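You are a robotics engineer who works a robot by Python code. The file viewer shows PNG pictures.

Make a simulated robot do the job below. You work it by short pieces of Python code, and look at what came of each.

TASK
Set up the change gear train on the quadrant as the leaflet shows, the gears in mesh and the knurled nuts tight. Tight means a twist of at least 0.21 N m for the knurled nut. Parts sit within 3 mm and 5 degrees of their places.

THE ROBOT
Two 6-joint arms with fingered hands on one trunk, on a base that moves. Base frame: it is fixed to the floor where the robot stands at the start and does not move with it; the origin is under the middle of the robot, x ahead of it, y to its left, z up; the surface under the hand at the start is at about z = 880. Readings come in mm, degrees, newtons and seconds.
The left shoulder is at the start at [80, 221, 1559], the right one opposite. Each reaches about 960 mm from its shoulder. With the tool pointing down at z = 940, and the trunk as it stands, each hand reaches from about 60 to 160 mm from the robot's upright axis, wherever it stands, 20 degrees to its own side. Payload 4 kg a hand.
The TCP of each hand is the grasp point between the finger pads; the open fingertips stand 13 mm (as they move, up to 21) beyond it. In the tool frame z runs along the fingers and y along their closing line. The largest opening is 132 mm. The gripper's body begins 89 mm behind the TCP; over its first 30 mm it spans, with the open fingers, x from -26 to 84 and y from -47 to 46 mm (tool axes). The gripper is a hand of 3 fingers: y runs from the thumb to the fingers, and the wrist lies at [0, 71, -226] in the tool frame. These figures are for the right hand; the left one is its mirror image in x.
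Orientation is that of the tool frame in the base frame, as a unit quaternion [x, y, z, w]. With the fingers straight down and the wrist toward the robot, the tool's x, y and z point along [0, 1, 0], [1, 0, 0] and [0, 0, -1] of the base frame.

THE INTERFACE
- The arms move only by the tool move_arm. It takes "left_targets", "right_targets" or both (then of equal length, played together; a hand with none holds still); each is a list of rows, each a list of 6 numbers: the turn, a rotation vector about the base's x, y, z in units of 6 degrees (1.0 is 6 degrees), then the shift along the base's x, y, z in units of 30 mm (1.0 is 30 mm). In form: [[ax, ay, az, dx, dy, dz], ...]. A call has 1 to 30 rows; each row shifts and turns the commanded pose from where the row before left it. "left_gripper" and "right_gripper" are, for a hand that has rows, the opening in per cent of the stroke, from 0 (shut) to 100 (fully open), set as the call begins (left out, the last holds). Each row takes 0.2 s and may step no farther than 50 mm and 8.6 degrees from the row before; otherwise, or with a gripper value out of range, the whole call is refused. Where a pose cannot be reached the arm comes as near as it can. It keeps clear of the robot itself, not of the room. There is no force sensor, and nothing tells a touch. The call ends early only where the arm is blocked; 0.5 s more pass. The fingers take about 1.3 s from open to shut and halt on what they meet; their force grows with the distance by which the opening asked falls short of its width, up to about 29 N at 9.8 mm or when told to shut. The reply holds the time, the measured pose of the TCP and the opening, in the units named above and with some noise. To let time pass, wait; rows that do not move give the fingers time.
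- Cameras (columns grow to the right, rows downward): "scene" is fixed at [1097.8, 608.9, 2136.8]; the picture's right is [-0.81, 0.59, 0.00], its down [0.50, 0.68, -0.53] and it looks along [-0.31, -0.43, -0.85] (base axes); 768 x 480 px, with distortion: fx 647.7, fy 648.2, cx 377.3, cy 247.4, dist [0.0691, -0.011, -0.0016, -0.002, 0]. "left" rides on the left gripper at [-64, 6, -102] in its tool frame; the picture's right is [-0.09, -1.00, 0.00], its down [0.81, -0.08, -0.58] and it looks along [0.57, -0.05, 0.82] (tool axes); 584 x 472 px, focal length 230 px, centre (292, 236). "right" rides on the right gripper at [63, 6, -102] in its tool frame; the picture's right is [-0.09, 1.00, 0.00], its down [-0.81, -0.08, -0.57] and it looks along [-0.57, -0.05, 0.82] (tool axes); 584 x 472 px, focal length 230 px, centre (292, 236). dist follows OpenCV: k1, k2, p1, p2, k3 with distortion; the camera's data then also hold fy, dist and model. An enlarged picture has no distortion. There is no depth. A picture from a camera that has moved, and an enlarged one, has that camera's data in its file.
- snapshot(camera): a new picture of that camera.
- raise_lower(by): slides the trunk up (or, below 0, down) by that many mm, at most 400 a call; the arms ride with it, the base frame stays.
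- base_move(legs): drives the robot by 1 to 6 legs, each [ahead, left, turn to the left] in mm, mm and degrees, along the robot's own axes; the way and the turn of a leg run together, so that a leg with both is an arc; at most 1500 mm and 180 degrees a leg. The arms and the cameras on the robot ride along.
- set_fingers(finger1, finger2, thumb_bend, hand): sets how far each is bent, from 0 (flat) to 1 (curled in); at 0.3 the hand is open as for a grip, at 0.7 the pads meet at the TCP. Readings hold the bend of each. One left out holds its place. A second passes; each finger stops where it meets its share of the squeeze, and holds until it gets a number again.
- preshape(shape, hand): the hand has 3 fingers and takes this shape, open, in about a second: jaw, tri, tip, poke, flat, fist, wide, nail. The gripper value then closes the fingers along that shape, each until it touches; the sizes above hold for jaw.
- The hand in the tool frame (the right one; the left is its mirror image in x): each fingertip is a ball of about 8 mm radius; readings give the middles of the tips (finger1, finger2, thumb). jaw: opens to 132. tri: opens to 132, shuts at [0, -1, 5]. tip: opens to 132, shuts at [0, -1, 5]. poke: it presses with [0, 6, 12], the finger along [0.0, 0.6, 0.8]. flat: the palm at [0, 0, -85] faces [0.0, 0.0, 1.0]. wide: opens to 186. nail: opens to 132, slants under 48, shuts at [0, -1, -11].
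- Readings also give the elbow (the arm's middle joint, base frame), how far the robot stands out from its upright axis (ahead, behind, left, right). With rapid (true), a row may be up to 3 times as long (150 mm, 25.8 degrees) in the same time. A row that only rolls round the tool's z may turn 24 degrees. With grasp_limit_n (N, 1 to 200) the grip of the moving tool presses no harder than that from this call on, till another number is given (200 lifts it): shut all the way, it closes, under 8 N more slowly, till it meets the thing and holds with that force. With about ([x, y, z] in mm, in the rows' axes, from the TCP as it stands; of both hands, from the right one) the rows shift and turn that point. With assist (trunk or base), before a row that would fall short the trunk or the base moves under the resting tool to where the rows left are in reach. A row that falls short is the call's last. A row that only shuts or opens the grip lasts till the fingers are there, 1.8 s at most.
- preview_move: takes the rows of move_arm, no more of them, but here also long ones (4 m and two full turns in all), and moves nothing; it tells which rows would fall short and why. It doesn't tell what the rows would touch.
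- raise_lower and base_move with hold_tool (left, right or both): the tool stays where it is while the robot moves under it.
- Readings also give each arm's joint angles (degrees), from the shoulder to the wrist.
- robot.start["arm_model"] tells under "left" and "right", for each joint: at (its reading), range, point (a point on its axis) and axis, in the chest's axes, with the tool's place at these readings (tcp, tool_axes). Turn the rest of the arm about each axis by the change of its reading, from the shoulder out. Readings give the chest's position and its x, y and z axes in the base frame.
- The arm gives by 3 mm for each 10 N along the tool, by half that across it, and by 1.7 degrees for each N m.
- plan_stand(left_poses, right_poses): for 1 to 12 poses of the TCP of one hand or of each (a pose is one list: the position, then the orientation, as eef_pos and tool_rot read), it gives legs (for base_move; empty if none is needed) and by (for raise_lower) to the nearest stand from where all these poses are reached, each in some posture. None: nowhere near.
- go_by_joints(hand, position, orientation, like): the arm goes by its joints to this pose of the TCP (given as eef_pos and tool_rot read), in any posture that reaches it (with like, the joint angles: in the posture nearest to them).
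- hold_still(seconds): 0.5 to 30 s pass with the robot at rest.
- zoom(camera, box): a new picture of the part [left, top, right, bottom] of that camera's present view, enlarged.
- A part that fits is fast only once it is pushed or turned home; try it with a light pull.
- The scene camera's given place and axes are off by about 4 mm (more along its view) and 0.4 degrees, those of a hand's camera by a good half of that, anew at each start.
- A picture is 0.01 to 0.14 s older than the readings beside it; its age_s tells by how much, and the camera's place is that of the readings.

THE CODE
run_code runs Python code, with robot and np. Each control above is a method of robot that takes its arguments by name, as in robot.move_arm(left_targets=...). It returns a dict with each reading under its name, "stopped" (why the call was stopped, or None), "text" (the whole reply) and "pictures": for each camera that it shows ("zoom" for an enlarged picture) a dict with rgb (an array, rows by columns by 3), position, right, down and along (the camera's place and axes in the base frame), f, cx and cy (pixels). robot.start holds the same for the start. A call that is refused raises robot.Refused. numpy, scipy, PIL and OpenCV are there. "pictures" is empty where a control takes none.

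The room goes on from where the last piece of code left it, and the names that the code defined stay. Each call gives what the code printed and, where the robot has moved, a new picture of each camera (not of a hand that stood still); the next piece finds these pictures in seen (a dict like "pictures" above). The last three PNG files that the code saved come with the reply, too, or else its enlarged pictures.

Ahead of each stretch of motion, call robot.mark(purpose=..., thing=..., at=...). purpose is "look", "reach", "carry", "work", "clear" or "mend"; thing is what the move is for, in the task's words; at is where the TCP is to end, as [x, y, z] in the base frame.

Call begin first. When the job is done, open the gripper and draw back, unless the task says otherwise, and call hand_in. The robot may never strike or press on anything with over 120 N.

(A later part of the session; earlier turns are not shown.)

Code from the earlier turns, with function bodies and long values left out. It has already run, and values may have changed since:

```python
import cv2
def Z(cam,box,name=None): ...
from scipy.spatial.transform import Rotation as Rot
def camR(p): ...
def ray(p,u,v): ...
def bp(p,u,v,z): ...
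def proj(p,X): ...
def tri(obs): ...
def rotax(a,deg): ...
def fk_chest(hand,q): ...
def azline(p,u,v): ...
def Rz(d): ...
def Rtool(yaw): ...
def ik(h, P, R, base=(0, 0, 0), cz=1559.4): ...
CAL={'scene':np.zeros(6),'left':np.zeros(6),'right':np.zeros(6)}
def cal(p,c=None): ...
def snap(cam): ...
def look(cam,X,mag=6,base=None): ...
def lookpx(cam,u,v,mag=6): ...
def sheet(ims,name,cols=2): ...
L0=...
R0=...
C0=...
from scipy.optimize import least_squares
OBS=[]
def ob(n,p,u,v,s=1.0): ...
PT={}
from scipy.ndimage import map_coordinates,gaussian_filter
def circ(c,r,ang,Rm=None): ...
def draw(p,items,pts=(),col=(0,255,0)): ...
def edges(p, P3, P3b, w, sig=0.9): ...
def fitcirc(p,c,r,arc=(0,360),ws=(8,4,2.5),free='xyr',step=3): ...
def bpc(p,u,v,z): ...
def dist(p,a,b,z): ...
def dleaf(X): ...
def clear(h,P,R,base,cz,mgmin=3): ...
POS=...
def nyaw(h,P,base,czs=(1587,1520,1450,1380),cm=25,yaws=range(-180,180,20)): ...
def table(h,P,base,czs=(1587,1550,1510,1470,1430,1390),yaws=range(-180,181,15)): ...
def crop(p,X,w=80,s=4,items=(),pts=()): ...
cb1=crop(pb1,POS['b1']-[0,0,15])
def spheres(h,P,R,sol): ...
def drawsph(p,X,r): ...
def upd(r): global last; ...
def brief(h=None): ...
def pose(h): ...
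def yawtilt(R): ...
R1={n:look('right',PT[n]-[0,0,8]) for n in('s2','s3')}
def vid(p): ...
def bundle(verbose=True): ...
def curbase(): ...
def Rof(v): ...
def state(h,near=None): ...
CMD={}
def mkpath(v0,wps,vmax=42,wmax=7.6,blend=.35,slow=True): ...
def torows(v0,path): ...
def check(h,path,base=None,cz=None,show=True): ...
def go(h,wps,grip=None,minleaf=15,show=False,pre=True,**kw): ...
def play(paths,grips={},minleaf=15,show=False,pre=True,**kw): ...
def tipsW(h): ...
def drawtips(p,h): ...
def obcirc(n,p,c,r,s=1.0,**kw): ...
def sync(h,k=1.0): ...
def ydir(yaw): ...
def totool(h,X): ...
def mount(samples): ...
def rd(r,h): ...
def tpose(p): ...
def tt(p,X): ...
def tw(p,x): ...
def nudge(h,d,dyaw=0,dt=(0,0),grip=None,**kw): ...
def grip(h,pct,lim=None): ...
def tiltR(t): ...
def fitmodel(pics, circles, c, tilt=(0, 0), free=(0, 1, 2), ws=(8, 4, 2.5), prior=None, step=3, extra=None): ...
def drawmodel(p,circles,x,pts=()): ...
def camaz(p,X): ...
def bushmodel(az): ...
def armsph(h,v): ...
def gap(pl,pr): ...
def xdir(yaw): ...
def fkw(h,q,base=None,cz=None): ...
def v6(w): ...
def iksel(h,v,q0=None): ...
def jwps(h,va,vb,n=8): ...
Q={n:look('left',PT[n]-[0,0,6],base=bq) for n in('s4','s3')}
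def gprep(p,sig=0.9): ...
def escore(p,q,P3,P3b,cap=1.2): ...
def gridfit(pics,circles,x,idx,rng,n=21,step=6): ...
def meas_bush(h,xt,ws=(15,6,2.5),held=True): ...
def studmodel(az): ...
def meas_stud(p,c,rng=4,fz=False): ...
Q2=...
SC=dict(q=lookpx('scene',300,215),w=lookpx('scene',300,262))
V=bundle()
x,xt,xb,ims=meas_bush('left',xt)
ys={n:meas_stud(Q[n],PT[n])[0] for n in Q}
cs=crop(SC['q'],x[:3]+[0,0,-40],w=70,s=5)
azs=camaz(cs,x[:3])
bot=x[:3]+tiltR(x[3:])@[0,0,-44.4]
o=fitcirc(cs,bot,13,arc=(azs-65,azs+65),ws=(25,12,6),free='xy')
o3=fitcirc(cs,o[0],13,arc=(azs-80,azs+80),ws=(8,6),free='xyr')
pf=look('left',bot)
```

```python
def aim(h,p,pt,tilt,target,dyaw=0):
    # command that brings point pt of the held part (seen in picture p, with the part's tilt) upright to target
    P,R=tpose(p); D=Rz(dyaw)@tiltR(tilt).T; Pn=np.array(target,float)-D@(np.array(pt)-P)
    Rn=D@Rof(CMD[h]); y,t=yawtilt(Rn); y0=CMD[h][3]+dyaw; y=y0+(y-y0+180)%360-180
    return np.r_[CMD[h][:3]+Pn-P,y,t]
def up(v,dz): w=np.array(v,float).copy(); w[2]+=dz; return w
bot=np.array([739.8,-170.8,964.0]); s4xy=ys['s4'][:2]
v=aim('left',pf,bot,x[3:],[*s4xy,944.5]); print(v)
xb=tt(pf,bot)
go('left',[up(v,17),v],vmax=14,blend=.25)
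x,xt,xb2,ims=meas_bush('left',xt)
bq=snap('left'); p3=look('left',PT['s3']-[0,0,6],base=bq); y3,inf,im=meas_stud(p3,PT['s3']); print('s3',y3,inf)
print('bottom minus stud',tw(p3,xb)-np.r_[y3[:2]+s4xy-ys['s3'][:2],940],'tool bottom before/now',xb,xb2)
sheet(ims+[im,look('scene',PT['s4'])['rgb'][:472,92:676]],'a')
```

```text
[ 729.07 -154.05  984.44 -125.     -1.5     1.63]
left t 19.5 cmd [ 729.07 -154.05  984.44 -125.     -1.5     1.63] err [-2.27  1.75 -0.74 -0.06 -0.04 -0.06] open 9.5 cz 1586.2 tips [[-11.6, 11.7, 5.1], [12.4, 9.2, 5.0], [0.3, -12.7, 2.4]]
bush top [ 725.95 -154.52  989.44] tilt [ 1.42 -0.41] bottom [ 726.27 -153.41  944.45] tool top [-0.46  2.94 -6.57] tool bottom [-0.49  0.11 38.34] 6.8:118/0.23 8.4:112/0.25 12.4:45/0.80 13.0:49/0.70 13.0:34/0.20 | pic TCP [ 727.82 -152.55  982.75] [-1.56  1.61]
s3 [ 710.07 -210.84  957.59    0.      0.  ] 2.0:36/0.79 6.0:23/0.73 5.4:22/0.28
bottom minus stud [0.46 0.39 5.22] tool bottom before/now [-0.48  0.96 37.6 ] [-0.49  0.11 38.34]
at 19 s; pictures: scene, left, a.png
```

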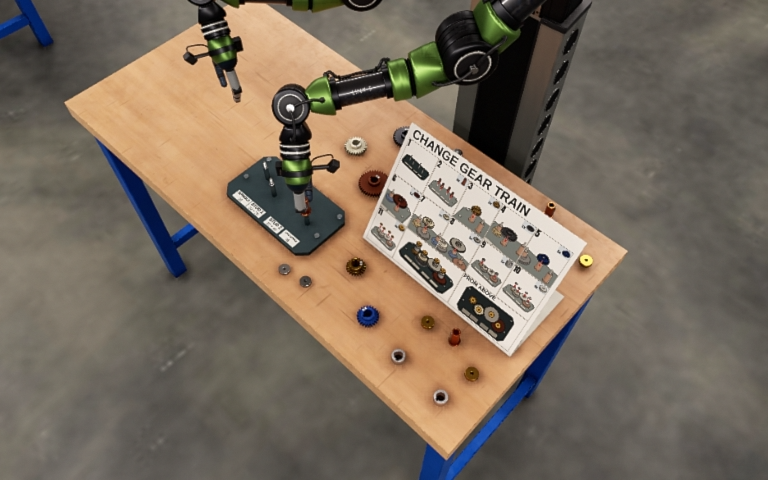

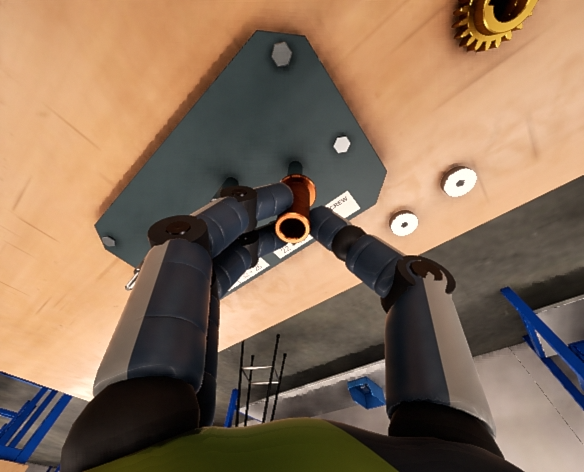

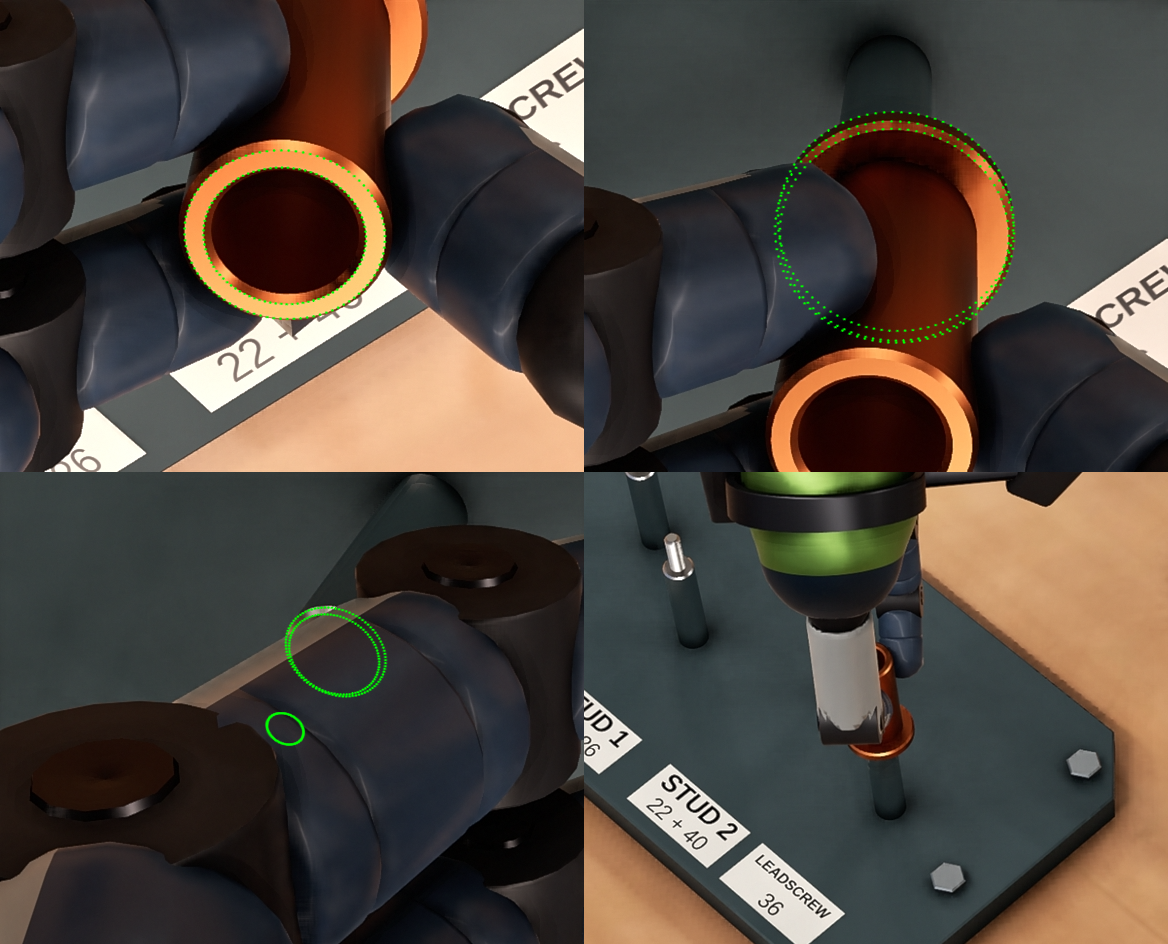

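```python
def fitpts(p,off,tan,c,rng=3.0,ws=(3,2),res=None):
    q=cal(p); c=np.array(c,float); G=gprep(p); best=(-1,None)
    mmpx=np.linalg.norm(c-q['position'])/q['f']; stp=max(1.5*mmpx,rng/14)
    uv=proj(q,c+off); t=proj(q,c+off+.1*tan)-uv; t/=np.linalg.norm(t,axis=1)[:,None]; n=np.c_[t[:,1],-t[:,0]]
    gr=np.arange(-rng,rng+1e-6,stp); D=np.array([[a,b,0] for a in gr for b in gr]); sh=proj(q,c+D)-proj(q,c)
    U=uv[None]+sh[:,None]; A,B=U+n*1.5,U-n*1.5
    d=np.stack([map_coordinates(g,[A[...,1],A[...,0]],order=1,mode='nearest')-map_coordinates(g,[B[...,1],B[...,0]],order=1,mode='nearest') for g in G])
    c=c+D[np.minimum(np.linalg.norm(d,axis=0),6).sum(1).argmax()]
    for w in ws:
        E,n,ok,g=edges(p,c+off,c+off+.1*tan,w)
        if ok.sum()<6: return c,0,9,0
        s=least_squares(lambda z:((proj(q,np.r_[z,c[2]]+off)-E)*n).sum(1)[ok],c[:2],loss='cauchy',f_scale=.5); c=np.r_[s.x,c[2]]
    return c,float((abs(s.fun)<1).sum()/len(off)),float(np.median(abs(s.fun))),float(np.median(g))
QA=10.2; qu=Rz(QA)@[1.,0,0]; qw=Rz(QA)@[0,1.,0]
def cornermodel(su,sw,L=9):
    s=np.linspace(.8,L,14)[:,None]; return np.r_[s*su*qu,s*sw*qw],np.r_[np.tile(qu,(14,1)),np.tile(qw,(14,1))]
def hexmodel(r,a0):
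    Vx=circ([0,0,0],r,a0+np.arange(7)*60.); o=[];t=[]
    for i in range(6):
        for s in np.linspace(.15,.85,6): o.append(Vx[i]+(Vx[i+1]-Vx[i])*s); t.append((Vx[i+1]-Vx[i])/r)
    return np.array(o),np.array(t)
for n,pp in [('bolt2',Q2['b2']),('bolt3',Q2['b3']),('bolt',Q2['b1'])]:
    sc_=[(escore(pp,cal(pp),PT[n]+hexmodel(r,a)[0],PT[n]+hexmodel(r,a)[0]+.1*hexmodel(r,a)[1],6),r,a) for r in np.arange(5,7.6,.15) for a in range(0,60,2)]
    print(n,sorted(sc_)[-3:])
FID={}
zl=PT['l2a'][2]
for n,(u,v,su,sw) in dict(l0a=(22,90,1,1),l1a=(177,224,1,-1),l1b=(135,258,-1,-1),l2a=(206,249,1,1),l2b=(164,282,-1,1),l2c=(286,316,1,-1),l2d=(243,351,-1,-1),l4c=(298,328,1,1),l4d=(256,362,-1,1),l4a=(380,398,1,-1),l4b=(338,433,-1,-1)).items():
    FID[n]=cornermodel(su,sw); c=PT[n] if n in PT else bpc(SC['q'],u,v,zl); r_=fitpts(SC['q'],*FID[n],c,1.5); print(n,r_); PT.setdefault(n,r_[0])
print(bpc(SC['q'],63,9,PT['bolt2'][2]))
```

```text
bolt2 [(np.float64(134.0510847077014), np.float64(6.950000000000005), 12), (np.float64(134.32317974462987), np.float64(6.950000000000005), 10), (np.float64(134.57825045178282), np.float64(6.950000000000005), 8)]
bolt3 [(np.float64(132.00502193631283), np.float64(6.950000000000005), 10), (np.float64(132.03106360910203), np.float64(7.100000000000005), 12), (np.float64(136.16259500591593), np.float64(7.100000000000005), 10)]
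bolt [(np.float64(124.59736687181727), np.float64(7.100000000000005), 12), (np.float64(125.1231376143005), np.float64(7.100000000000005), 8), (np.float64(128.81826174974057), np.float64(7.100000000000005), 10)]
l0a (array([ 801.52, -331.99,  894.81]), 1.0, 0.0850218450576666, 4.695612920279448)
l1a (array([ 785.41, -239.72,  894.81]), 1.0, 0.016072660680413863, 4.657658192350274)
l1b (array([ 807.34, -235.79,  894.81]), 1.0, 0.036636331170789, 4.611964959863798)
l2a (array([ 782.7 , -223.85,  894.81]), 1.0, 0.047791724653058386, 4.694895839859297)
l2b (array([ 804.65, -219.99,  894.81]), 1.0, 0.11367523651896841, 4.555141086431979)
l2c (array([ 774.71, -178.32,  894.81]), 1.0, 0.04762796914301272, 4.688972731575607)
l2d (array([ 796.66, -174.44,  894.81]), 1.0, 0.10466731852516267, 4.634314275754211)
l4c (array([ 773.65, -171.79,  894.81]), 1.0, 0.10482431647879206, 4.54882889881537)
l4d (array([ 795.61, -167.94,  894.81]), 1.0, 7.936850038754717e-07, 4.5174226696590845)
l4a (array([ 765.77, -126.02,  895.11]), 1.0, 0.10480501531348836, 4.6497384583182235)
l4b (array([ 787.7 , -121.91,  895.42]), 1.0, 0.12498307498100406, 4.70028538700374)
[ 768.54 -354.66  897.92]
at 19 s; pictures: none, as the robot has not moved
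```

```python
PT.setdefault('bolt4',bpc(SC['q'],63,9,PT['bolt2'][2]))
print([ (r,round(escore(Q2['b2'],cal(Q2['b2']),PT['bolt2']+hexmodel(r,10)[0],PT['bolt2']+hexmodel(r,10)[0]+.1*hexmodel(r,10)[1],6))) for r in np.arange(5.6,7.4,.1).round(1)])
HR=6.25
for n in('bolt','bolt2','bolt3','bolt4'): FID[n]=hexmodel(HR,10.2)
VIEW={}
def fix(p):
    if p['cam']=='scene' or 'raw' in p or vid(p) not in VIEW: return p
    q=cal(p,VIEW[vid(p)]); q['raw']={k:v for k,v in p.items() if k not in('rgb','_g')}; return q
_snap0=lambda cam:dict(robot.snapshot(camera=cam)['pictures'][cam],cam=cam)
def snap(cam): return fix(_snap0(cam))
def lookpx(cam,u,v,mag=6):
    W,H=(768,480) if cam=='scene' else (584,472); w,h=W/mag,H/mag
    l=float(np.clip(u-w/2,0,W-w)); t=float(np.clip(v-h/2,0,H-h))
    return fix(dict(robot.zoom(camera=cam,box=[l,t,l+w,t+h])['pictures']['zoom'],cam=cam))
def look(cam,X,mag=6,base=None):
    b=base or snap(cam); return lookpx(cam,*proj(cal(b),X),mag)
def rawof(p): return p.get('raw') or {k:v for k,v in p.items() if k not in('rgb','_g')}
def localize(h,store=True,verbose=False,rng=3.5):
    b=_snap0(h); VIEW.pop(vid(b),None); q=cal(b); pics=[]; O=[]
    for n,(off,tan) in FID.items():
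        d=PT[n]-q['position']
        if d@q['along']<40 or -d[2]/np.linalg.norm(d)<.55: continue
        u,v=proj(q,PT[n])
        if not(14<u<570 and 14<v<458): continue
        p=None
        for pp in pics:
            uv=proj(cal(pp),PT[n]+np.r_[off,[[4,4,0],[-4,-4,0],[4,-4,0],[-4,4,0]]])
            if uv.min()>35 and uv[:,0].max()<549 and uv[:,1].max()<437: p=pp
        if p is None: p=lookpx(h,u,v); pics.append(p)
        c,fr,res,g=fitpts(p,off,tan,PT[n],rng)
        good=fr>.8 and g>(1.2 if n[0]=='l' else .5)
        if verbose: print(n,(c-PT[n]).round(2),round(fr,2),round(res,2),round(g,1),good)
        if good: O.append((n,rawof(p),*proj(cal(p),c)))
    if len(O)<2: print('localize: only',[o[0] for o in O]); 
    if not O: return None
    def f(x): return np.concatenate([(proj(cal(p,CAL[h]+x),PT[n])-[u,v])/1.2 for n,p,u,v in O]+[x/[.8,.8,.8,.1,.1,.1]])
    s=least_squares(f,np.zeros(6),loss='cauchy',f_scale=1.5); VIEW[vid(b)]=s.x
    e=np.linalg.norm(s.fun[:-6].reshape(-1,2),axis=1)*1.2
    print('localize',h,'n',len(O),'dv',s.x,'px',dict(zip([o[0] for o in O],e.round(1).tolist())))
    if store:
        for (n,p,u,v),ee in zip(O,e):
            if ee<5 and not any(o[0]==n and vid(o[1])==vid(p) for o in OBS): ob(n,p,u,v,1.0)
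    return s.x
# exact mark observations from the earlier pictures
OBS[:]=[o for o in OBS if o[0] not in FID]
for n,(off,tan) in FID.items():
    for pp in [SC['q'],C0['C'],Q2['b2'],Q2['b3'],Q2['b1'],Q2['lab'],R0['lab'],R0['bolt'],R1['lab']]:
        uv=proj(cal(pp),PT[n]+off); H,W=pp['rgb'].shape[:2]
        if uv.min()<6 or uv[:,0].max()>W-6 or uv[:,1].max()>H-6: continue
        c,fr,res,g=fitpts(pp,off,tan,PT[n],1.5)
        if fr>.8: ob(n,pp,*proj(cal(pp),c),.6 if pp['cam']=='scene' else 1.0); print(n,pp['cam'],(c-PT[n]).round(2),fr,end='; ')
print();localize('left',verbose=True)
```

```text
[(np.float64(5.6), 4), (np.float64(5.7), 9), (np.float64(5.8), 22), (np.float64(5.9), 44), (np.float64(6.0), 71), (np.float64(6.1), 97), (np.float64(6.2), 107), (np.float64(6.3), 116), (np.float64(6.4), 118), (np.float64(6.5), 124), (np.float64(6.6), 125), (np.float64(6.7), 125), (np.float64(6.8), 131), (np.float64(6.9), 139), (np.float64(7.0), 129), (np.float64(7.1), 110), (np.float64(7.2), 84), (np.float64(7.3), 55), (np.float64(7.4), 35)]
l0a scene [-0.    0.03  0.  ] 1.0; l1a scene [ 0.   -0.01  0.  ] 1.0; l1a scene [-0.03  0.09  0.  ] 1.0; l1a right [-0.17  0.57  0.  ] 1.0; l1b scene [0.01 0.02 0.  ] 1.0; l1b scene [-0.02 -0.04  0.  ] 1.0; l1b right [-0.28  0.54  0.  ] 1.0; l2a scene [-0.2  -0.64  0.  ] 1.0; l2a scene [-0.19 -0.62  0.  ] 1.0; l2a right [-0.48 -0.17  0.  ] 1.0; l2a right [-0.41  0.06  0.  ] 1.0; l2b scene [ 0.17 -0.57  0.  ] 1.0; l2b scene [ 0.16 -0.51  0.  ] 1.0; l2b right [-0.3 -0.1  0. ] 1.0; l2b right [-0.18  0.15  0.  ] 1.0; l2c scene [-0.  0.  0.] 1.0; l2d scene [-0.01  0.03  0.  ] 1.0; l4c scene [0. 0. 0.] 1.0; l4d scene [0.   0.02 0.  ] 1.0; l4d left [0.12 0.6  0.  ] 0.8571428571428571; l4a scene [-0.32 -0.1   0.  ] 1.0; l4a left [-0.25  0.24  0.  ]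 1.0; l4b scene [0.37 0.23 0.  ] 1.0; l4b left [0.19 0.31 0.  ] 1.0; bolt right [-0.05 -0.73  0.  ] 0.8333333333333334; 
l0a [3.31 3.31 0.  ] 0 9 0 False
l1a [3.84 3.   0.  ] 0.5 0.02 0.1 False
l1b [-0.87  2.16  0.  ] 1.0 0.03 4.2 True
l2a [3.58 2.29 0.  ] 0.29 0.25 0.1 False
l2b [-0.7  1.6  0. ] 1.0 0.04 4.1 True
l2c [-3.38  3.23  0.  ] 0.36 0.27 0.3 False
l2d [-0.39 -0.2   0.  ] 0.79 0.12 4.1 False
l4c [-3.15 -3.45  0.  ] 0.39 0.39 1.1 False
l4d [-3.69 -2.64  0.  ] 0.25 0.37 0.2 False
l4a [-0.98  1.31  0.  ] 1.0 0.13 4.3 True
l4b [-0.74  1.38  0.  ] 1.0 0.19 4.2 True
bolt [0.67 3.5  0.  ] 0.39 0.26 1.2 False
bolt2 [-0.27  1.17  0.  ] 0.94 0.5 3.5 True
bolt3 [0.28 1.73 0.  ] 0.5 0.37 1.5 False
bolt4 [-0.75  1.99  0.  ] 0 9 0 False
localize left n 5 dv [-0.93  0.97 -0.42 -0.04 -0.04  0.02] px {'l1b': 1.1, 'l2b': 1.1, 'l4a': 2.3, 'l4b': 0.7, 'bolt2': 1.1}
at 19 s; pictures: 178_zoom.png, 179_zoom.png, 180_zoom.png
```

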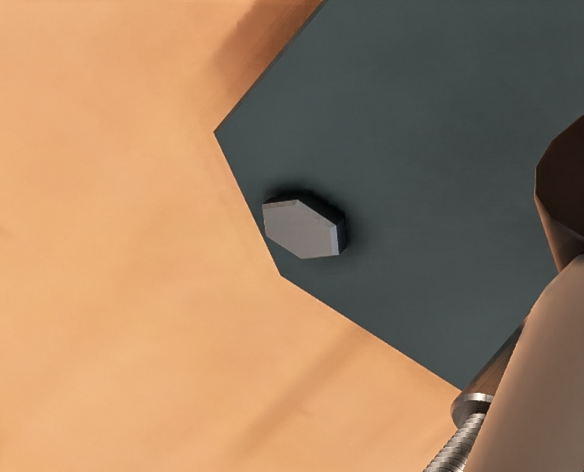

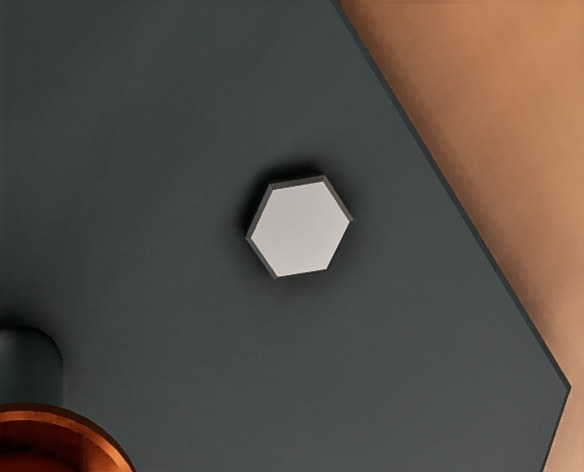

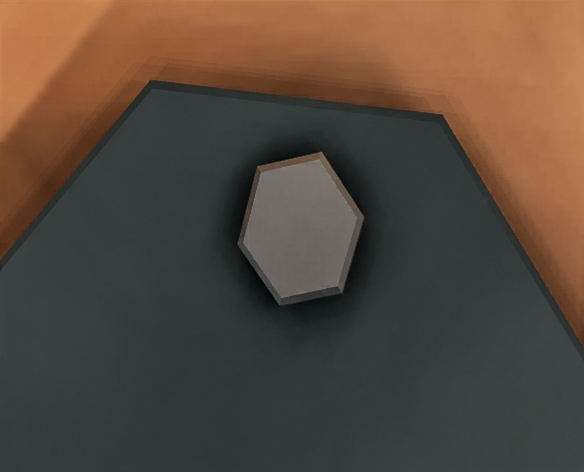

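```python
for n in('bolt','bolt2','bolt3','bolt4'):
    o_,t_=hexmodel(6.93,10.2); FID[n]=(o_-[0,0,.6],t_)
OBS[:]=[o for o in OBS if not o[0].startswith('bolt')]
for n in('bolt','bolt2','bolt3','bolt4'):
    off,tan=FID[n]
    for pp in [SC['q'],C0['C'],Q2['b2'],Q2['b3'],Q2['b1'],R0['bolt']]:
        uv=proj(cal(pp),PT[n]+off); H,W=pp['rgb'].shape[:2]
        if uv.min()<6 or uv[:,0].max()>W-6 or uv[:,1].max()>H-6: continue
        c,fr,res,g=fitpts(pp,off,tan,PT[n],1.5,ws=(2.5,2)); print(n,pp['cam'],(c-PT[n]).round(2),round(fr,2),end='; ')
        if fr>.55: ob(n,pp,*proj(cal(pp),c),1.0 if pp['cam']=='scene' else 1.5)
from scipy.sparse import lil_matrix
def bundle(verbose=True):
    names=sorted({o[0] for o in OBS}); views=sorted({vid(o[1]) for o in OBS if o[1]['cam']!='scene'}); x0=[CAL['scene'],CAL['left'],CAL['right']]
    for n in names:
        o=[(cal(p),u,v) for m,p,u,v,s in OBS if m==n]
        x0.append(PT[n] if n in PT else tri(o)[0] if len(o)>1 else bp(*o[0],900))
    x0+=[VIEW.get(v,np.zeros(6)) for v in views]; k0=18+3*len(names)
    def un(x): return dict(scene=x[:6],left=x[6:12],right=x[12:18]),{n:x[18+3*i:21+3*i] for i,n in enumerate(names)},{v:x[k0+6*i:k0+6*i+6] for i,v in enumerate(views)}
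    ni={n:i for i,n in enumerate(names)}; vi={v:i for i,v in enumerate(views)}; ci={'scene':0,'left':1,'right':2}
    I=np.array([ni[o[0]] for o in OBS]); Ci=np.array([ci[o[1]['cam']] for o in OBS]); Vi=np.array([vi.get(vid(o[1]),-1) for o in OBS])
    def orth(p): U,_,Vt=np.linalg.svd(camR(p)); return U@Vt
    RR=np.array([orth(o[1]) for o in OBS]); PP=np.array([o[1]['position'] for o in OBS]); F=np.array([o[1]['f']/o[4] for o in OBS])
    UV=np.array([[(o[2]-o[1]['cx'])/o[1]['f'],(o[3]-o[1]['cy'])/o[1]['f']] for o in OBS])
    eq=[('s1','s2'),('s2','s3'),('s3','s4'),('sp1','sp2'),('n1','n2'),('pc1','pc2'),('w1','w2'),('bolt','bolt2'),('bolt2','bolt3'),('bolt3','bolt4')]+[('l2a',n) for n in names if n[0]=='l' and n!='l2a']
    eq=[(a,b) for a,b in eq if a in ni and b in ni]
    def f(x):
        c,P,V=un(x); Pm=x[18:k0].reshape(-1,3); Vm=np.r_[x[k0:].reshape(-1,6),np.zeros((1,6))]; d=x[:18].reshape(3,6)[Ci]+Vm[Vi]
        Xc=np.einsum('nij,nj->ni',RR,Pm[I]-PP)-d[:,:3]; Xc=Rot.from_rotvec(-np.radians(d[:,3:])).apply(Xc)
        r=[((Xc[:,:2]/Xc[:,2:]-UV)*F[:,None]).ravel(),c['scene']/[3,3,6,.3,.3,.3],c['left']/[1.7,1.7,2.5,.17,.17,.17],c['right']/[1.7,1.7,2.5,.17,.17,.17],(Vm[:-1]/[.7,.7,.7,.1,.1,.1]).ravel()]
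        r.append([(P['corner'][2]-880)/.7,(P['sp1'][2]-P['corner'][2]-20)/.5,(P['l2a'][2]-P['pc1'][2]-.3)/.5]+[(P[a][2]-P[b][2])/.05 for a,b in eq]+[(P[n][2]-900)/300 for n in names])
        return np.concatenate(r)
    s=least_squares(f,np.concatenate(x0),loss='soft_l1',f_scale=1.5); c,P,V=un(s.x)
    if verbose:
        print(c); print({k:v.round(1).tolist() for k,v in P.items() if k[0]!='l' or k=='l2a'}); e=abs(s.fun[:2*len(OBS)]).reshape(-1,2).max(1)
        print('rms',np.sqrt(np.mean(s.fun[:2*len(OBS)]**2)),'worst',[(OBS[i][0],OBS[i][1]['cam'],e[i].round(1)) for i in np.argsort(-e)[:4]])
        print('spacing',[round(float(np.linalg.norm(P[a]-P[b])),2) for a,b in [('s1','s2'),('s2','s3'),('s3','s4')]])
    CAL.update(c);PT.update(P);VIEW.update(V); return V
print();localize('left');V=bundle();print([(k[0],v.round(2).tolist()) for k,v in V.items()])
x,xt,xb2,ims=meas_bush('left',xt); print('stud',PT['s4'])
sq=look('scene',PT['s4']); cs=crop(sq,PT['s4']-[0,0,15],w=70,s=5)
sheet([drawmodel(cs,[(8.45,0),(13,-44.4)],x),ims[1]],'a')
```

```text
bolt scene [-0.23 -0.73  0.  ] 0.97; bolt left [-0.09 -0.19  0.  ] 0.78; bolt right [-0.25 -0.49  0.  ] 0.81; bolt2 scene [ 0.02 -0.28  0.  ] 0.97; bolt2 left [-0.08  0.04  0.  ] 0.53; bolt3 scene [-0.17 -0.53  0.  ] 0.94; bolt3 scene [-0.19 -0.55  0.  ] 0.94; bolt3 left [0.17 0.16 0.  ] 0.47; bolt4 scene [-0.3  -1.12  0.  ] 0.94; 
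localize left n 5 dv [-0.78  1.02  0.09 -0.04 -0.05  0.07] px {'l1b': 1.8, 'l2b': 0.7, 'l4a': 1.2, 'l4b': 0.7, 'bolt': 0.3}
{'scene': array([ 1.  ,  0.71,  5.99, -0.08,  0.27,  0.07]), 'left': array([-2.78,  0.3 , -1.2 , -0.06, -0.01,  0.  ]), 'right': array([ 1.56,  0.6 , -0.92,  0.03,  0.14, -0.01])}
{'b0_old': [654.7, 130.9, 924.3], 'bolt': [697.4, -367.9, 897.3], 'bolt2': [726.5, -115.0, 897.3], 'bolt3': [655.3, -127.4, 897.3], 'bolt4': [768.5, -355.4, 897.3], 'corner': [793.8, 433.0, 879.8], 'g36': [530.0, -163.5, 900.7], 'l2a': [782.9, -223.3, 894.4], 'n1': [658.7, 201.4, 895.8], 'n2': [658.7, 342.2, 895.8], 'pc1': [677.1, -366.4, 894.1], 'pc2': [702.6, -384.1, 894.1], 's1': [729.5, -320.7, 956.8], 's2': [743.5, -269.6, 956.8], 's3': [710.4, -212.5, 956.8], 's4': [725.7, -156.3, 956.8], 'sp1': [754.7, 225.7, 899.7], 'sp2': [740.5, 342.9, 899.7], 'w1': [830.5, -89.9, 888.3], 'w2': [810.1, -36.3, 888.3]}
rms 0.34163480823389153 worst [('s1', 'scene', np.float64(1.4)), ('sp1', 'scene', np.float64(1.3)), ('g36', 'scene', np.float64(1.0)), ('corner', 'left', np.float64(0.9))]
spacing [52.93, 66.01, 58.33]
[('left', [0.11, -0.23, 0.17, 0.01, 0.04, -0.01]), ('left', [-0.47, 0.4, -0.2, -0.04, -0.04, 0.02]), ('left', [0.22, -0.56, 0.18, -0.0, -0.01, -0.02]), ('left', [-0.47, 0.58, 0.24, 0.01, -0.06, 0.03]), ('left', [0.22, -0.11, -0.52, -0.0, 0.06, -0.03]), ('right', [0.11, 0.07, -0.34, 0.02, 0.03, -0.02]), ('right', [0.12, 0.03, 0.26, -0.01, 0.01, 0.01])]
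bush top [ 726.18 -155.46  989.86] tilt [ 1.35 -0.45] bottom [ 726.53 -154.4   944.88] tool top [-0.07  3.07 -6.54] tool bottom [-0.08  0.25 38.38] 6.8:118/0.24 8.4:115/0.24 12.4:48/0.78 13.0:49/0.73 13.0:33/0.19 | pic TCP [ 727.8  -153.17  983.21] [-1.6   1.59]
stud [ 725.69 -156.25  956.85]
at 19 s; pictures: a.png
```

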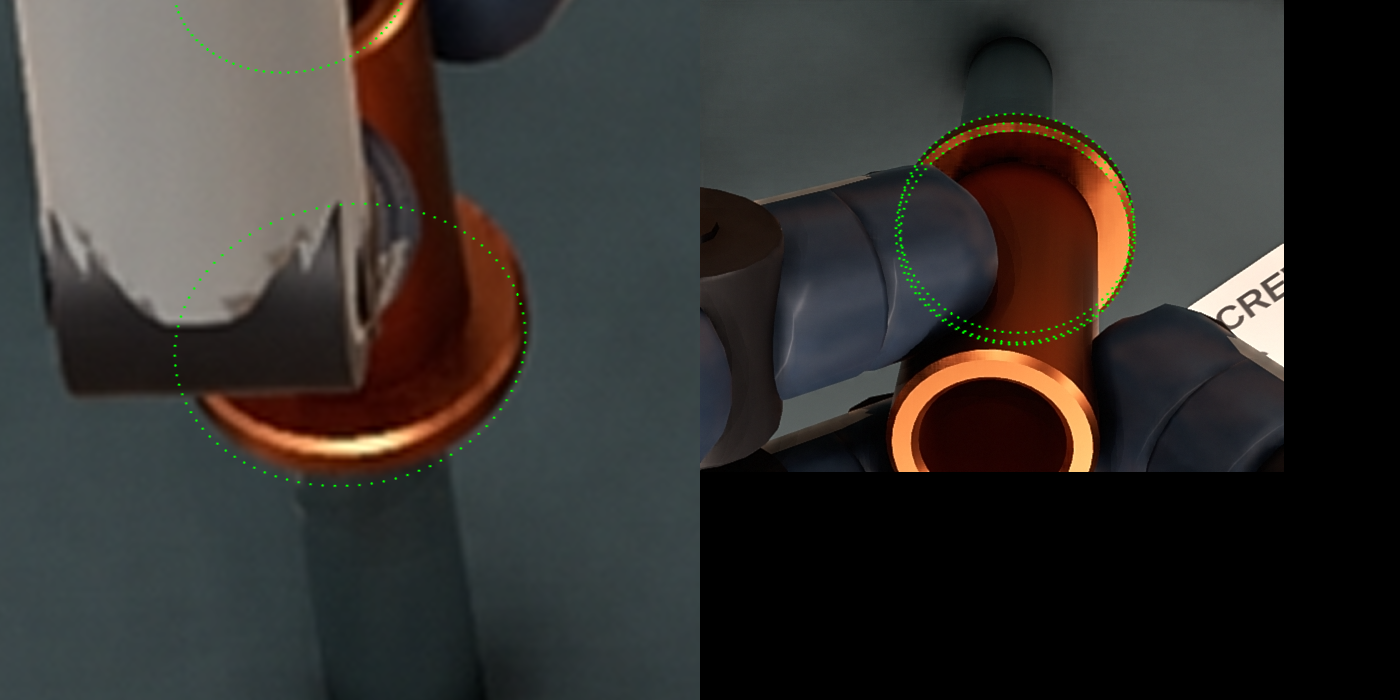

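```python
b=snap('left'); bot=x[:3]+tiltR(x[3:])@[0,0,-45]+[-.25,0,.8]
v=aim('left',b,bot,x[3:],[*PT['s4'][:2],943]); print(v)
play({'left':np.array([v,up(v,-3),up(v,-7),up(v,-12)])},pre=False)
localize('left'); x,xt,xb2,ims=meas_bush('left',xt); print('stud',PT['s4']); sheet(ims,'a')
```

```text
[ 728.77 -155.01  981.71 -125.01   -2.85    2.08]
left t 20.7 cmd [ 728.77 -155.01  969.71 -125.01   -2.85    2.08] err [-0.57  0.81  0.29 -0.04  0.32 -0.2 ] open 9.5 cz 1586.2 tips [[-11.6, 11.7, 5.1], [12.4, 9.2, 5.0], [0.3, -12.7, 2.4]]
localize left n 5 dv [-1.63 -1.03 -0.18  0.02 -0.03 -0.02] px {'l1b': 0.2, 'l2b': 0.0, 'l2d': 0.1, 'l4a': 0.2, 'l4b': 0.2}
bush top [ 725.32 -157.12  975.34] tilt [ 0.83 -0.71] bottom [ 725.88 -156.47  930.35] tool top [-0.12  3.21 -6.57] tool bottom [-0.   -0.15 38.3 ] 6.8:120/0.24 8.4:113/0.25 12.4:48/0.88 13.0:49/0.66 13.0:33/0.14 | pic TCP [ 727.04 -154.86  968.6 ] [-2.59  1.86]
stud [ 725.69 -156.25  956.85]
at 21 s; pictures: scene, left, a.png
```

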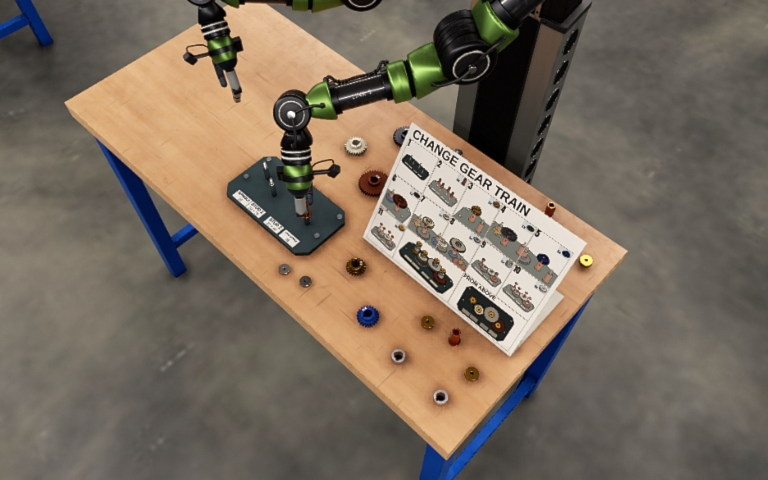

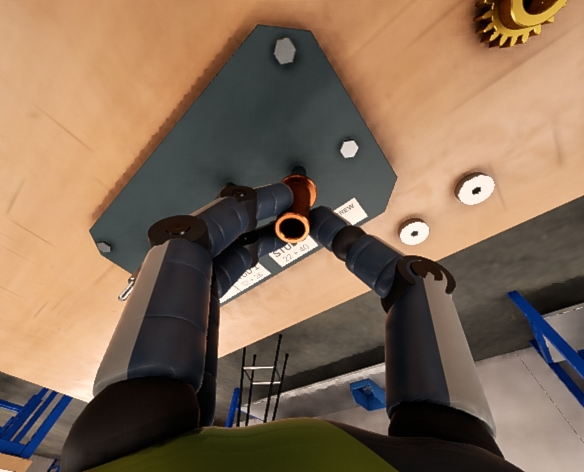

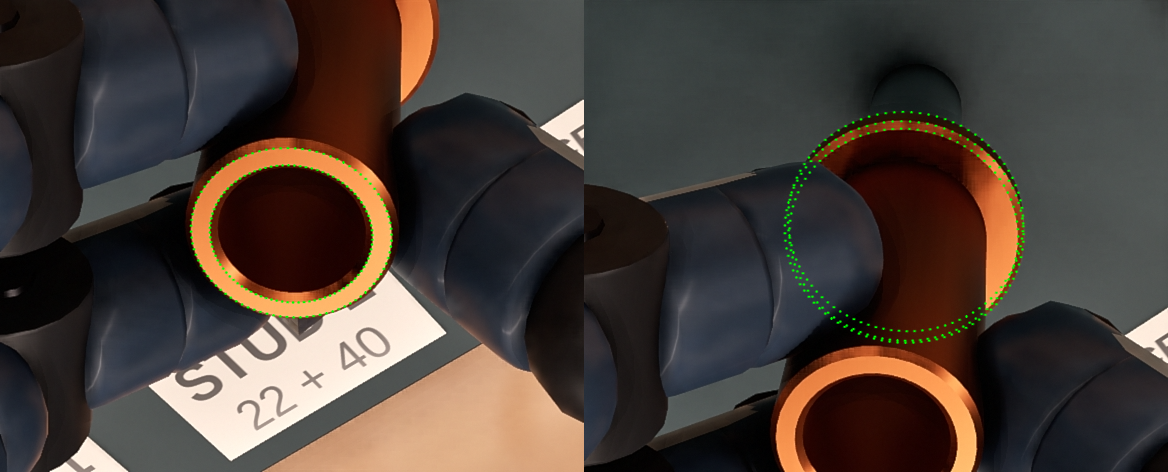

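```python
v=CMD['left']+[.3,.7,0,0,0,0]
play({'left':np.array([up(v,-6),up(v,-16),up(v,-26),up(v,-33),up(v,-37)])},pre=False)
localize('left'); x,xt,xb2,ims=meas_bush('left',xt); print('stud',PT['s4']); sheet(ims,'a')
```

```text
left t 22.1 cmd [ 729.07 -154.31  932.71 -125.01   -2.85    2.08] err [-2.37  0.61  0.99 -0.04  0.29 -0.31] open 9.8 cz 1586.2 tips [[-11.6, 11.7, 5.1], [12.4, 9.2, 5.0], [0.3, -12.7, 2.4]]
localize left n 9 dv [-1.04 -1.61  1.53  0.04  0.   -0.02] px {'l1a': 0.3, 'l1b': 0.4, 'l2a': 0.4, 'l2b': 0.3, 'l2c': 0.7, 'l2d': 0.2, 'l4c': 1.2, 'l4d': 0.5, 'l4a': 0.2}
bush top [ 725.87 -156.05  938.77] tilt [-0.    0.07] bottom [ 725.81 -156.05  893.77] tool top [ 0.04  3.14 -6.75] tool bottom [-0.05  0.57 38.17] 6.8:115/0.28 8.4:112/0.21 12.4:31/0.70 13.0:48/0.34 13.0:30/0.36 | pic TCP [ 727.41 -153.79  931.85] [-2.75  1.86]
stud [ 725.69 -156.25  956.85]
at 22 s; pictures: scene, left, a.png
```

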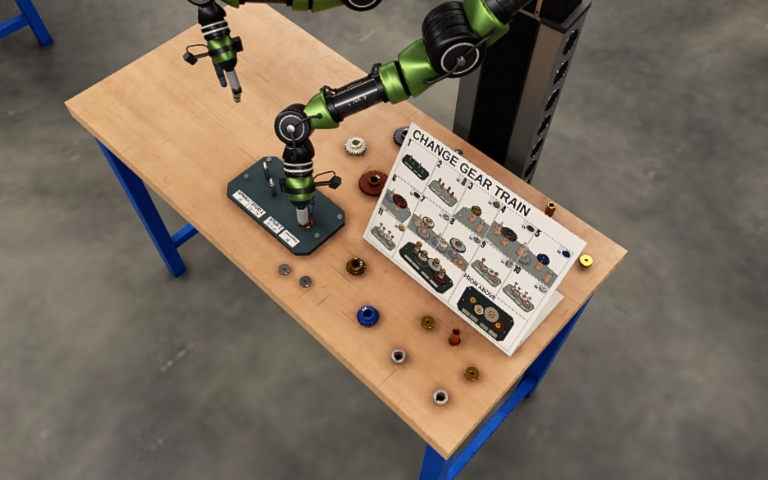

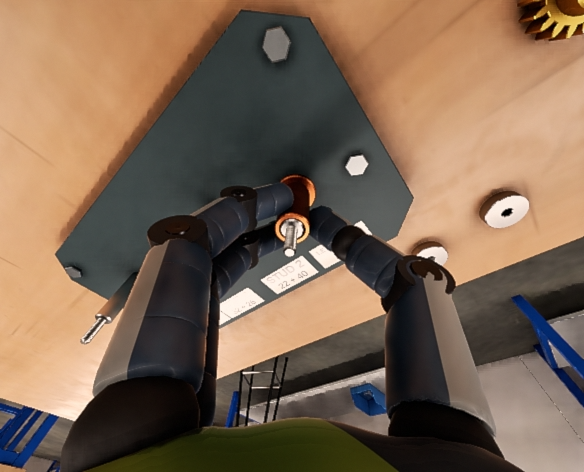

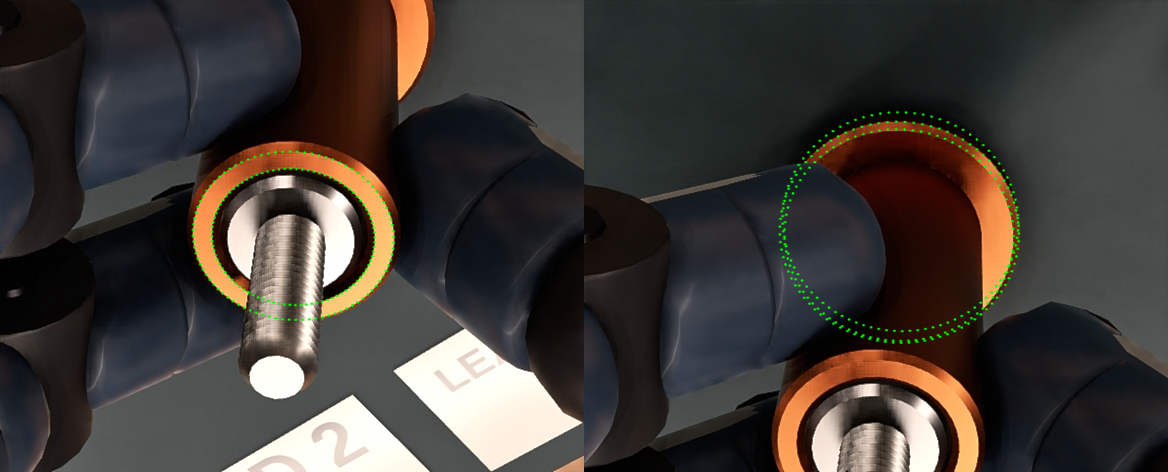

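```python
CMD['left'][:3]+=[-1.5,.4,-1.0]
def keyway(a,w=2.75,r0=9.9,r1=12.2):
    u=Rz(a)@[1.,0,0]; v=Rz(a)@[0,1.,0]; o=[];t=[]
    for s in np.linspace(r0,r1-.3,7): o+= [u*s+v*w,u*s-v*w]; t+=[u,u]
    for s in np.linspace(-w+.4,w-.4,9): o.append(u*r1+v*s); t.append(v)
    return np.array(o),np.array(t)
def fitkw(p,c,a0=None,rng=180,Rm=np.eye(3),**kw):
    q=cal(p); A=np.arange(-rng,rng,1.)+(a0 or 0)
    def S(a): o,t=keyway(a,**kw); o=o@Rm.T; t=t@Rm.T; return escore(p,q,c+o,c+o+.1*t,4)
    s=np.array([S(a) for a in A]); a=A[s.argmax()]; A=a+np.arange(-1.5,1.5,.1); s2=np.array([S(a) for a in A]); return (A[s2.argmax()]+180)%360-180,s2.max()/np.median(s)
def drawkw(im,p,c,a,Rm=np.eye(3),**kw):
    for u,v in proj(cal(p),c+keyway(a,**kw)[0]@Rm.T): cv2.circle(im,(int(u*16),int(v*16)),14,(255,0,255),-1,cv2.LINE_AA,4)
    return im
KW={};ims=[]
for n,pp,c in [('sp1',L0['sp1'],PT['sp1']),('sp2',L0['sp2'],PT['sp2']),('g36',R0['g36'],PT['g36']),('g20',C0['E'],POS['g20']),('g22',C0['E'],POS['g22']),('g26',C0['D'],POS['g26'])]:
    pp=fix(pp); c=np.r_[c[:2],900.]
    if pp['cam']=='scene': pp=crop(pp,c,w=60,s=4)
    M=[(9.85,0),(13.5,0)]; y=gridfit(pp,M,c,(0,1),4,33,step=10); y,inf=fitmodel(pp,M,y[:3],free=(0,1),ws=(5,3)); a,qq=fitkw(pp,y[:3],w=3.3,r0=10,r1=12.5)
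    print(n,y[:3],inf,a,qq); KW[n]=a; POS[n]=y[:3]; ims.append(drawkw(drawmodel(pp,M,y),pp,y[:3],a,w=3.3,r0=10,r1=12.5))
sheet(ims,'a',3)
b=_snap0('left')
def bpx(p,u,v,xt):
    o,d=ray(cal(p),u,v); P,R=tpose(p); o=R.T@(o-P); d=R.T@d; return o+d*(xt-o[0])/d[0]
print('open42 finger joints',bpx(b,203,190,-21),bpx(b,128,237,-22),'thumb',bpx(b,462,285,-11))
print('now',bpx(b,237,192,-21),bpx(b,175,232,-22),'thumb',bpx(b,425,268,-11))
```

```text
sp1 [755.19 226.15 900.  ] 9.8:95/0.31 13.5:120/0.15 35.19999999999999 180.94461191108405
sp2 [740.96 343.76 900.  ] 9.8:84/0.47 13.5:105/0.20 -2.0999999999999943 51.476807262001515
g36 [ 528.61 -163.81  900.  ] 9.8:76/0.79 13.5:35/0.70 -162.0 54.614891208644565
g20 [699.39  -1.62 900.  ] 9.8:74/0.71 13.5:63/0.94 -126.0 25.24797499417923
g22 [748.79 112.74 900.  ] 9.8:35/1.22 13.5:53/0.66 -92.5 20.26858767316685
g26 [ 497.05 -283.83  900.  ] 9.8:58/0.89 13.5:31/1.15 57.69999999999999 11.444839867268572
open42 finger joints [-21.    42.53 -13.78] [-22.    51.95 -50.34] thumb [-11.   -53.43 -49.48]
now [-21.    28.6  -12.97] [-22.    40.58 -46.29] thumb [-11.   -44.12 -42.04]
at 22 s; pictures: a.png
```

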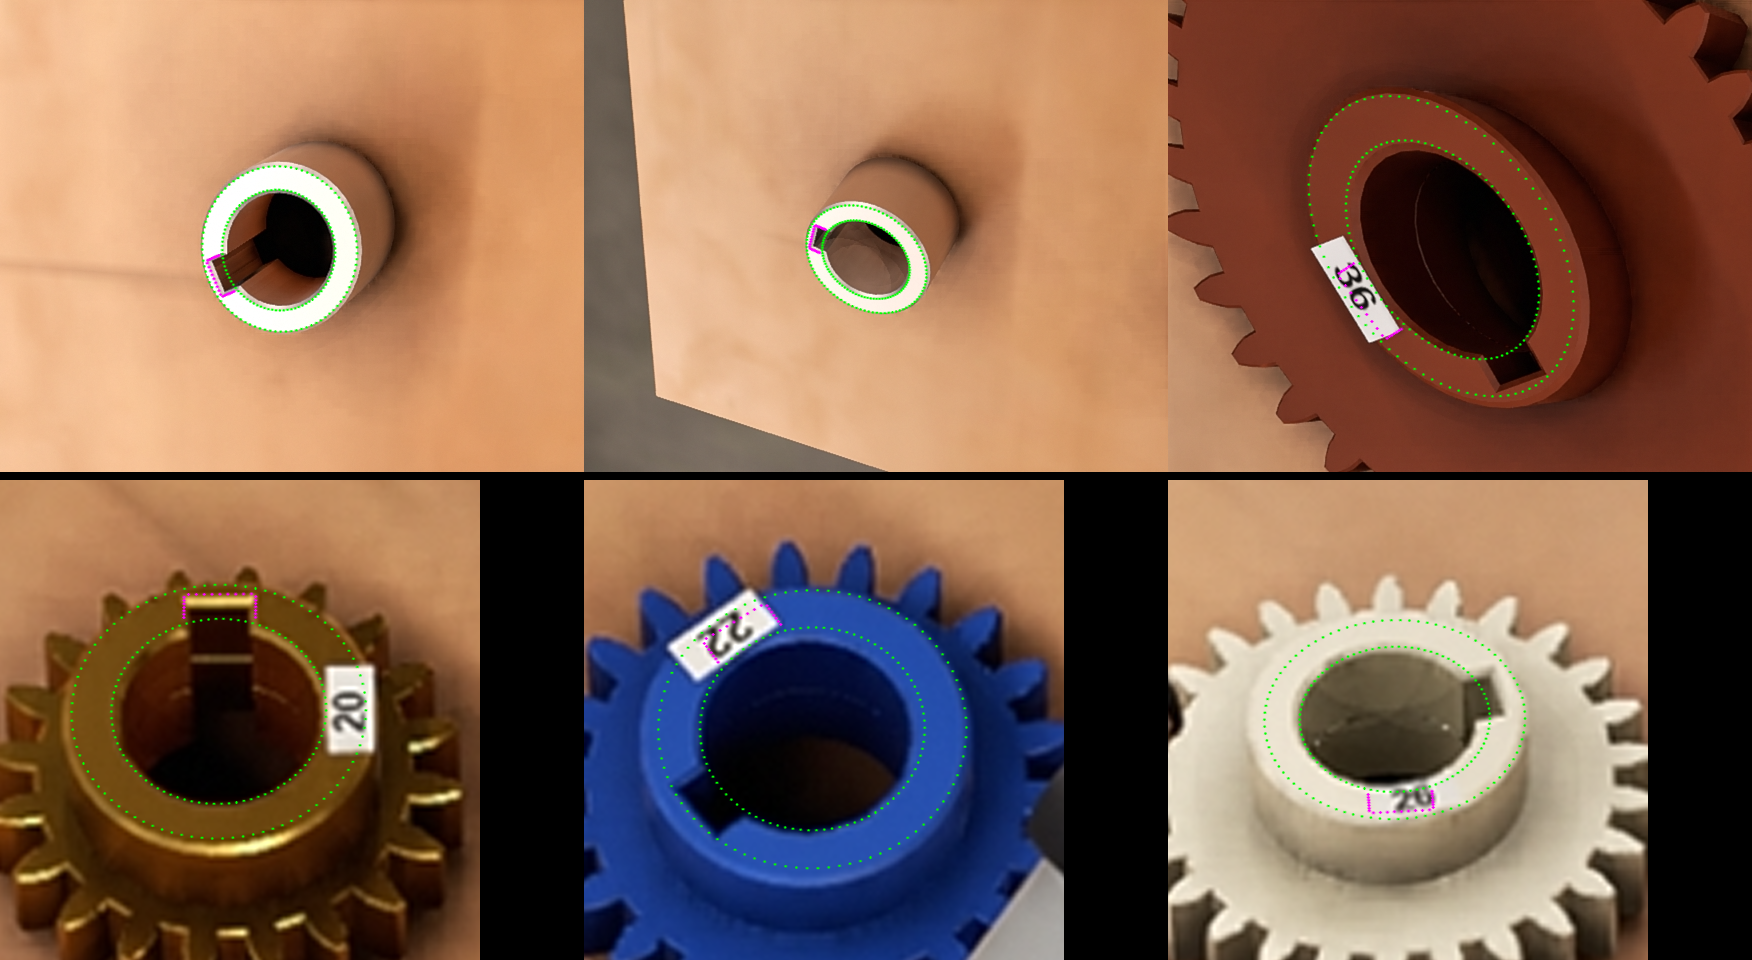

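```python
KW.update(g36=-74,g22=0,g26=153)
def scene_fit(X,M,rng=6,w=60):
    p=crop(look('scene',X),X,w=w,s=4); y=gridfit(p,M,np.array(X,float),(0,1),rng,int(rng*6)+1,step=10); y,inf=fitmodel(p,M,y[:3],free=(0,1),ws=(6,4)); print('scene',y[:3],inf); return y,drawmodel(p,M,y),p
y,im,pp=scene_fit([634,265,924.5],[(6.25,-.6),(9,-.6)]); POS['b1']=y[:3]
print('key',bpc(cb1,195,242,919)-y[:3])
def fingercaps(v,ty):
    R=Rof(v); C=[]
    for sx in(-12,12): C+=[((sx,ty,5),(sx,ty+16,-13),9),((sx,ty+16,-13),(sx,40+(ty-11)*.65,-48),11)]
    C+=[((0,-ty-2,4),(0,-ty-17,-14),9),((0,-ty-17,-14),(0,-44-(ty-11)*.52,-45),12)]
    X=[];r=[]
    for a,b,rr in C:
        for t in np.linspace(0,1,7): X.append(v[:3]+R@(np.array(a)*(1-t)+np.array(b)*t)); r.append(rr)
    return np.array(X),np.array(r)
STACK={n:[(3,957),(6,939.5)] for n in('s1','s2','s3','s4')}; STACK['s4'].append((11.7,939))
def studclear(v,ty,skip=None):
    X,r=fingercaps(np.array(v,float),ty); out={}
    for n,L in STACK.items():
        if n==skip: continue
        d=np.linalg.norm(X[:,:2]-PT[n][:2],axis=1)
        out[n]=round(float(min((np.hypot(np.maximum(d-R_,0),np.maximum(X[:,2]-zt,0))-r).min() for R_,zt in L)),1)
    return out
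print(studclear(CMD['left'],17,'s4'))
yw=80; g=POS['b1']-1.5*ydir(yw); v1=up(CMD['left'],55); v1[4:]=0; v2=(g[0],g[1],975,yw)
pl=mkpath(CMD['left'],[v1]+jwps('left',v1,v2)+[(g[0],g[1],950,yw)]); check('left',pl); print(len(pl))
check('left',[np.array([g[0],g[1],919,yw,0,0])]);
sheet([im],'a')
```

```text
scene [636.69 263.41 924.5 ] 6.2:120/0.52 9.0:111/0.73
key [ 8.47 -5.72 -5.5 ]
{'s1': 115.9, 's2': 69.2, 's3': 10.0}
[ 728. -154.  954. -125.   -2.    1.] ([-42.0, 37.0, 37.0, -40.0, -73.0, -87.0], 'margin 35 leaf 60')
[ 730. -149.  986. -122.   -1.   -1.] ([-42.0, 34.0, 48.0, -40.0, -80.0, -88.0], 'margin 35 leaf 58')
[ 735. -140.  983. -115.   -4.   -2.] ([-40.0, 34.0, 49.0, -38.0, -81.0, -83.0], 'margin 34 leaf 56')
[ 741. -130.  981. -109.   -7.   -4.] ([-38.0, 34.0, 49.0, -36.0, -82.0, -79.0], 'margin 33 leaf 55')
[ 746. -119.  979. -102.   -9.   -5.] ([-36.0, 33.0, 49.0, -33.0, -83.0, -74.0], 'margin 32 leaf 55')
[ 751. -108.  978.  -95.  -11.   -7.] ([-34.0, 33.0, 49.0, -31.0, -84.0, -69.0], 'margin 31 leaf 54')
[756. -95. 977. -88. -13.  -9.] ([-33.0, 33.0, 49.0, -28.0, -85.0, -64.0], 'margin 30 leaf 54')
[762. -83. 976. -81. -14. -12.] ([-31.0, 33.0, 50.0, -26.0, -86.0, -60.0], 'margin 29 leaf 53')
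[766. -69. 976. -74. -15. -14.] ([-29.0, 33.0, 50.0, -24.0, -87.0, -55.0], 'margin 28 leaf 52')
[770. -55. 976. -67. -15. -16.] ([-27.0, 33.0, 50.0, -21.0, -88.0, -50.0], 'margin 27 leaf 52')
[774. -39. 975. -60. -14. -18.] ([-25.0, 32.0, 50.0, -19.0, -89.0, -46.0], 'margin 26 leaf 51')
[777. -24. 975. -52. -14. -20.] ([-23.0, 32.0, 50.0, -17.0, -90.0, -41.0], 'margin 25 leaf 50')
[779.  -8. 975. -45. -13. -22.] ([-21.0, 32.0, 51.0, -14.0, -91.0, -37.0], 'margin 24 leaf 50')
[780.   9. 975. -38. -12. -24.] ([-19.0, 32.0, 51.0, -12.0, -92.0, -32.0], 'margin 23 leaf 49')
[780.  26. 974. -31. -11. -25.] ([-17.0, 32.0, 51.0, -9.0, -93.0, -27.0], 'margin 22 leaf 49')
[779.  44. 974. -24.  -9. -26.] ([-16.0, 32.0, 51.0, -7.0, -94.0, -23.0], 'margin 21 leaf 48')
[778.  61. 973. -17.  -7. -26.] ([-14.0, 31.0, 52.0, -5.0, -95.0, -18.0], 'margin 20 leaf 47')
[774.  79. 973.  -9.  -5. -26.] ([-12.0, 31.0, 52.0, -2.0, -96.0, -13.0], 'margin 19 leaf 47')
[770.  96. 972.  -2.  -3. -26.] ([-10.0, 31.0, 52.0, 0.0, -97.0, -9.0], 'margin 18 leaf 46')
[765. 114. 972.   5.  -2. -26.] ([-8.0, 31.0, 52.0, 3.0, -98.0, -4.0], 'margin 17 leaf 45')
[758. 131. 971.  12.   0. -25.] ([-6.0, 31.0, 53.0, 5.0, -99.0, 1.0], 'margin 16 leaf 45')
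[750. 147. 970.  19.   2. -23.] ([-4.0, 31.0, 53.0, 8.0, -100.0, 6.0], 'margin 15 leaf 44')
[741. 164. 970.  26.   3. -21.] ([-2.0, 30.0, 53.0, 10.0, -101.0, 11.0], 'margin 14 leaf 43')
[731. 180. 969.  34.   4. -19.] ([0.0, 30.0, 53.0, 13.0, -102.0, 16.0], 'margin 13 leaf 42')
[720. 194. 969.  41.   5. -17.] ([2.0, 30.0, 54.0, 16.0, -103.0, 21.0], 'margin 12 leaf 42')
[707. 208. 969.  47.   5. -14.] ([4.0, 30.0, 54.0, 18.0, -105.0, 26.0], 'margin 10 leaf 41')
[694. 221. 969.  54.   5. -12.] ([6.0, 29.0, 54.0, 21.0, -106.0, 32.0], 'margin 9 leaf 40')
[680. 233. 970.  61.   4.  -9.] ([9.0, 29.0, 55.0, 24.0, -107.0, 37.0], 'margin 8 leaf 40')
[665. 244. 972.  68.   3.  -6.] ([11.0, 29.0, 55.0, 27.0, -108.0, 43.0], 'margin 7 leaf 39')
[650. 254. 973.  74.   1.  -3.] ([13.0, 29.0, 55.0, 29.0, -109.0, 49.0], 'margin 6 leaf 39')
[636. 262. 964.  80.   0.   0.] ([15.0, 29.0, 53.0, 31.0, -108.0, 52.0], 'margin 7 leaf 37')
[636. 262. 950.  80.   0.   0.] ([15.0, 30.0, 49.0, 31.0, -105.0, 51.0], 'margin 10 leaf 35')
32
[636. 262. 919.  80.   0.   0.] ([15.0, 33.0, 37.0, 30.0, -98.0, 47.0], 'margin 17 leaf 38')
at 22 s; pictures: a.png
```

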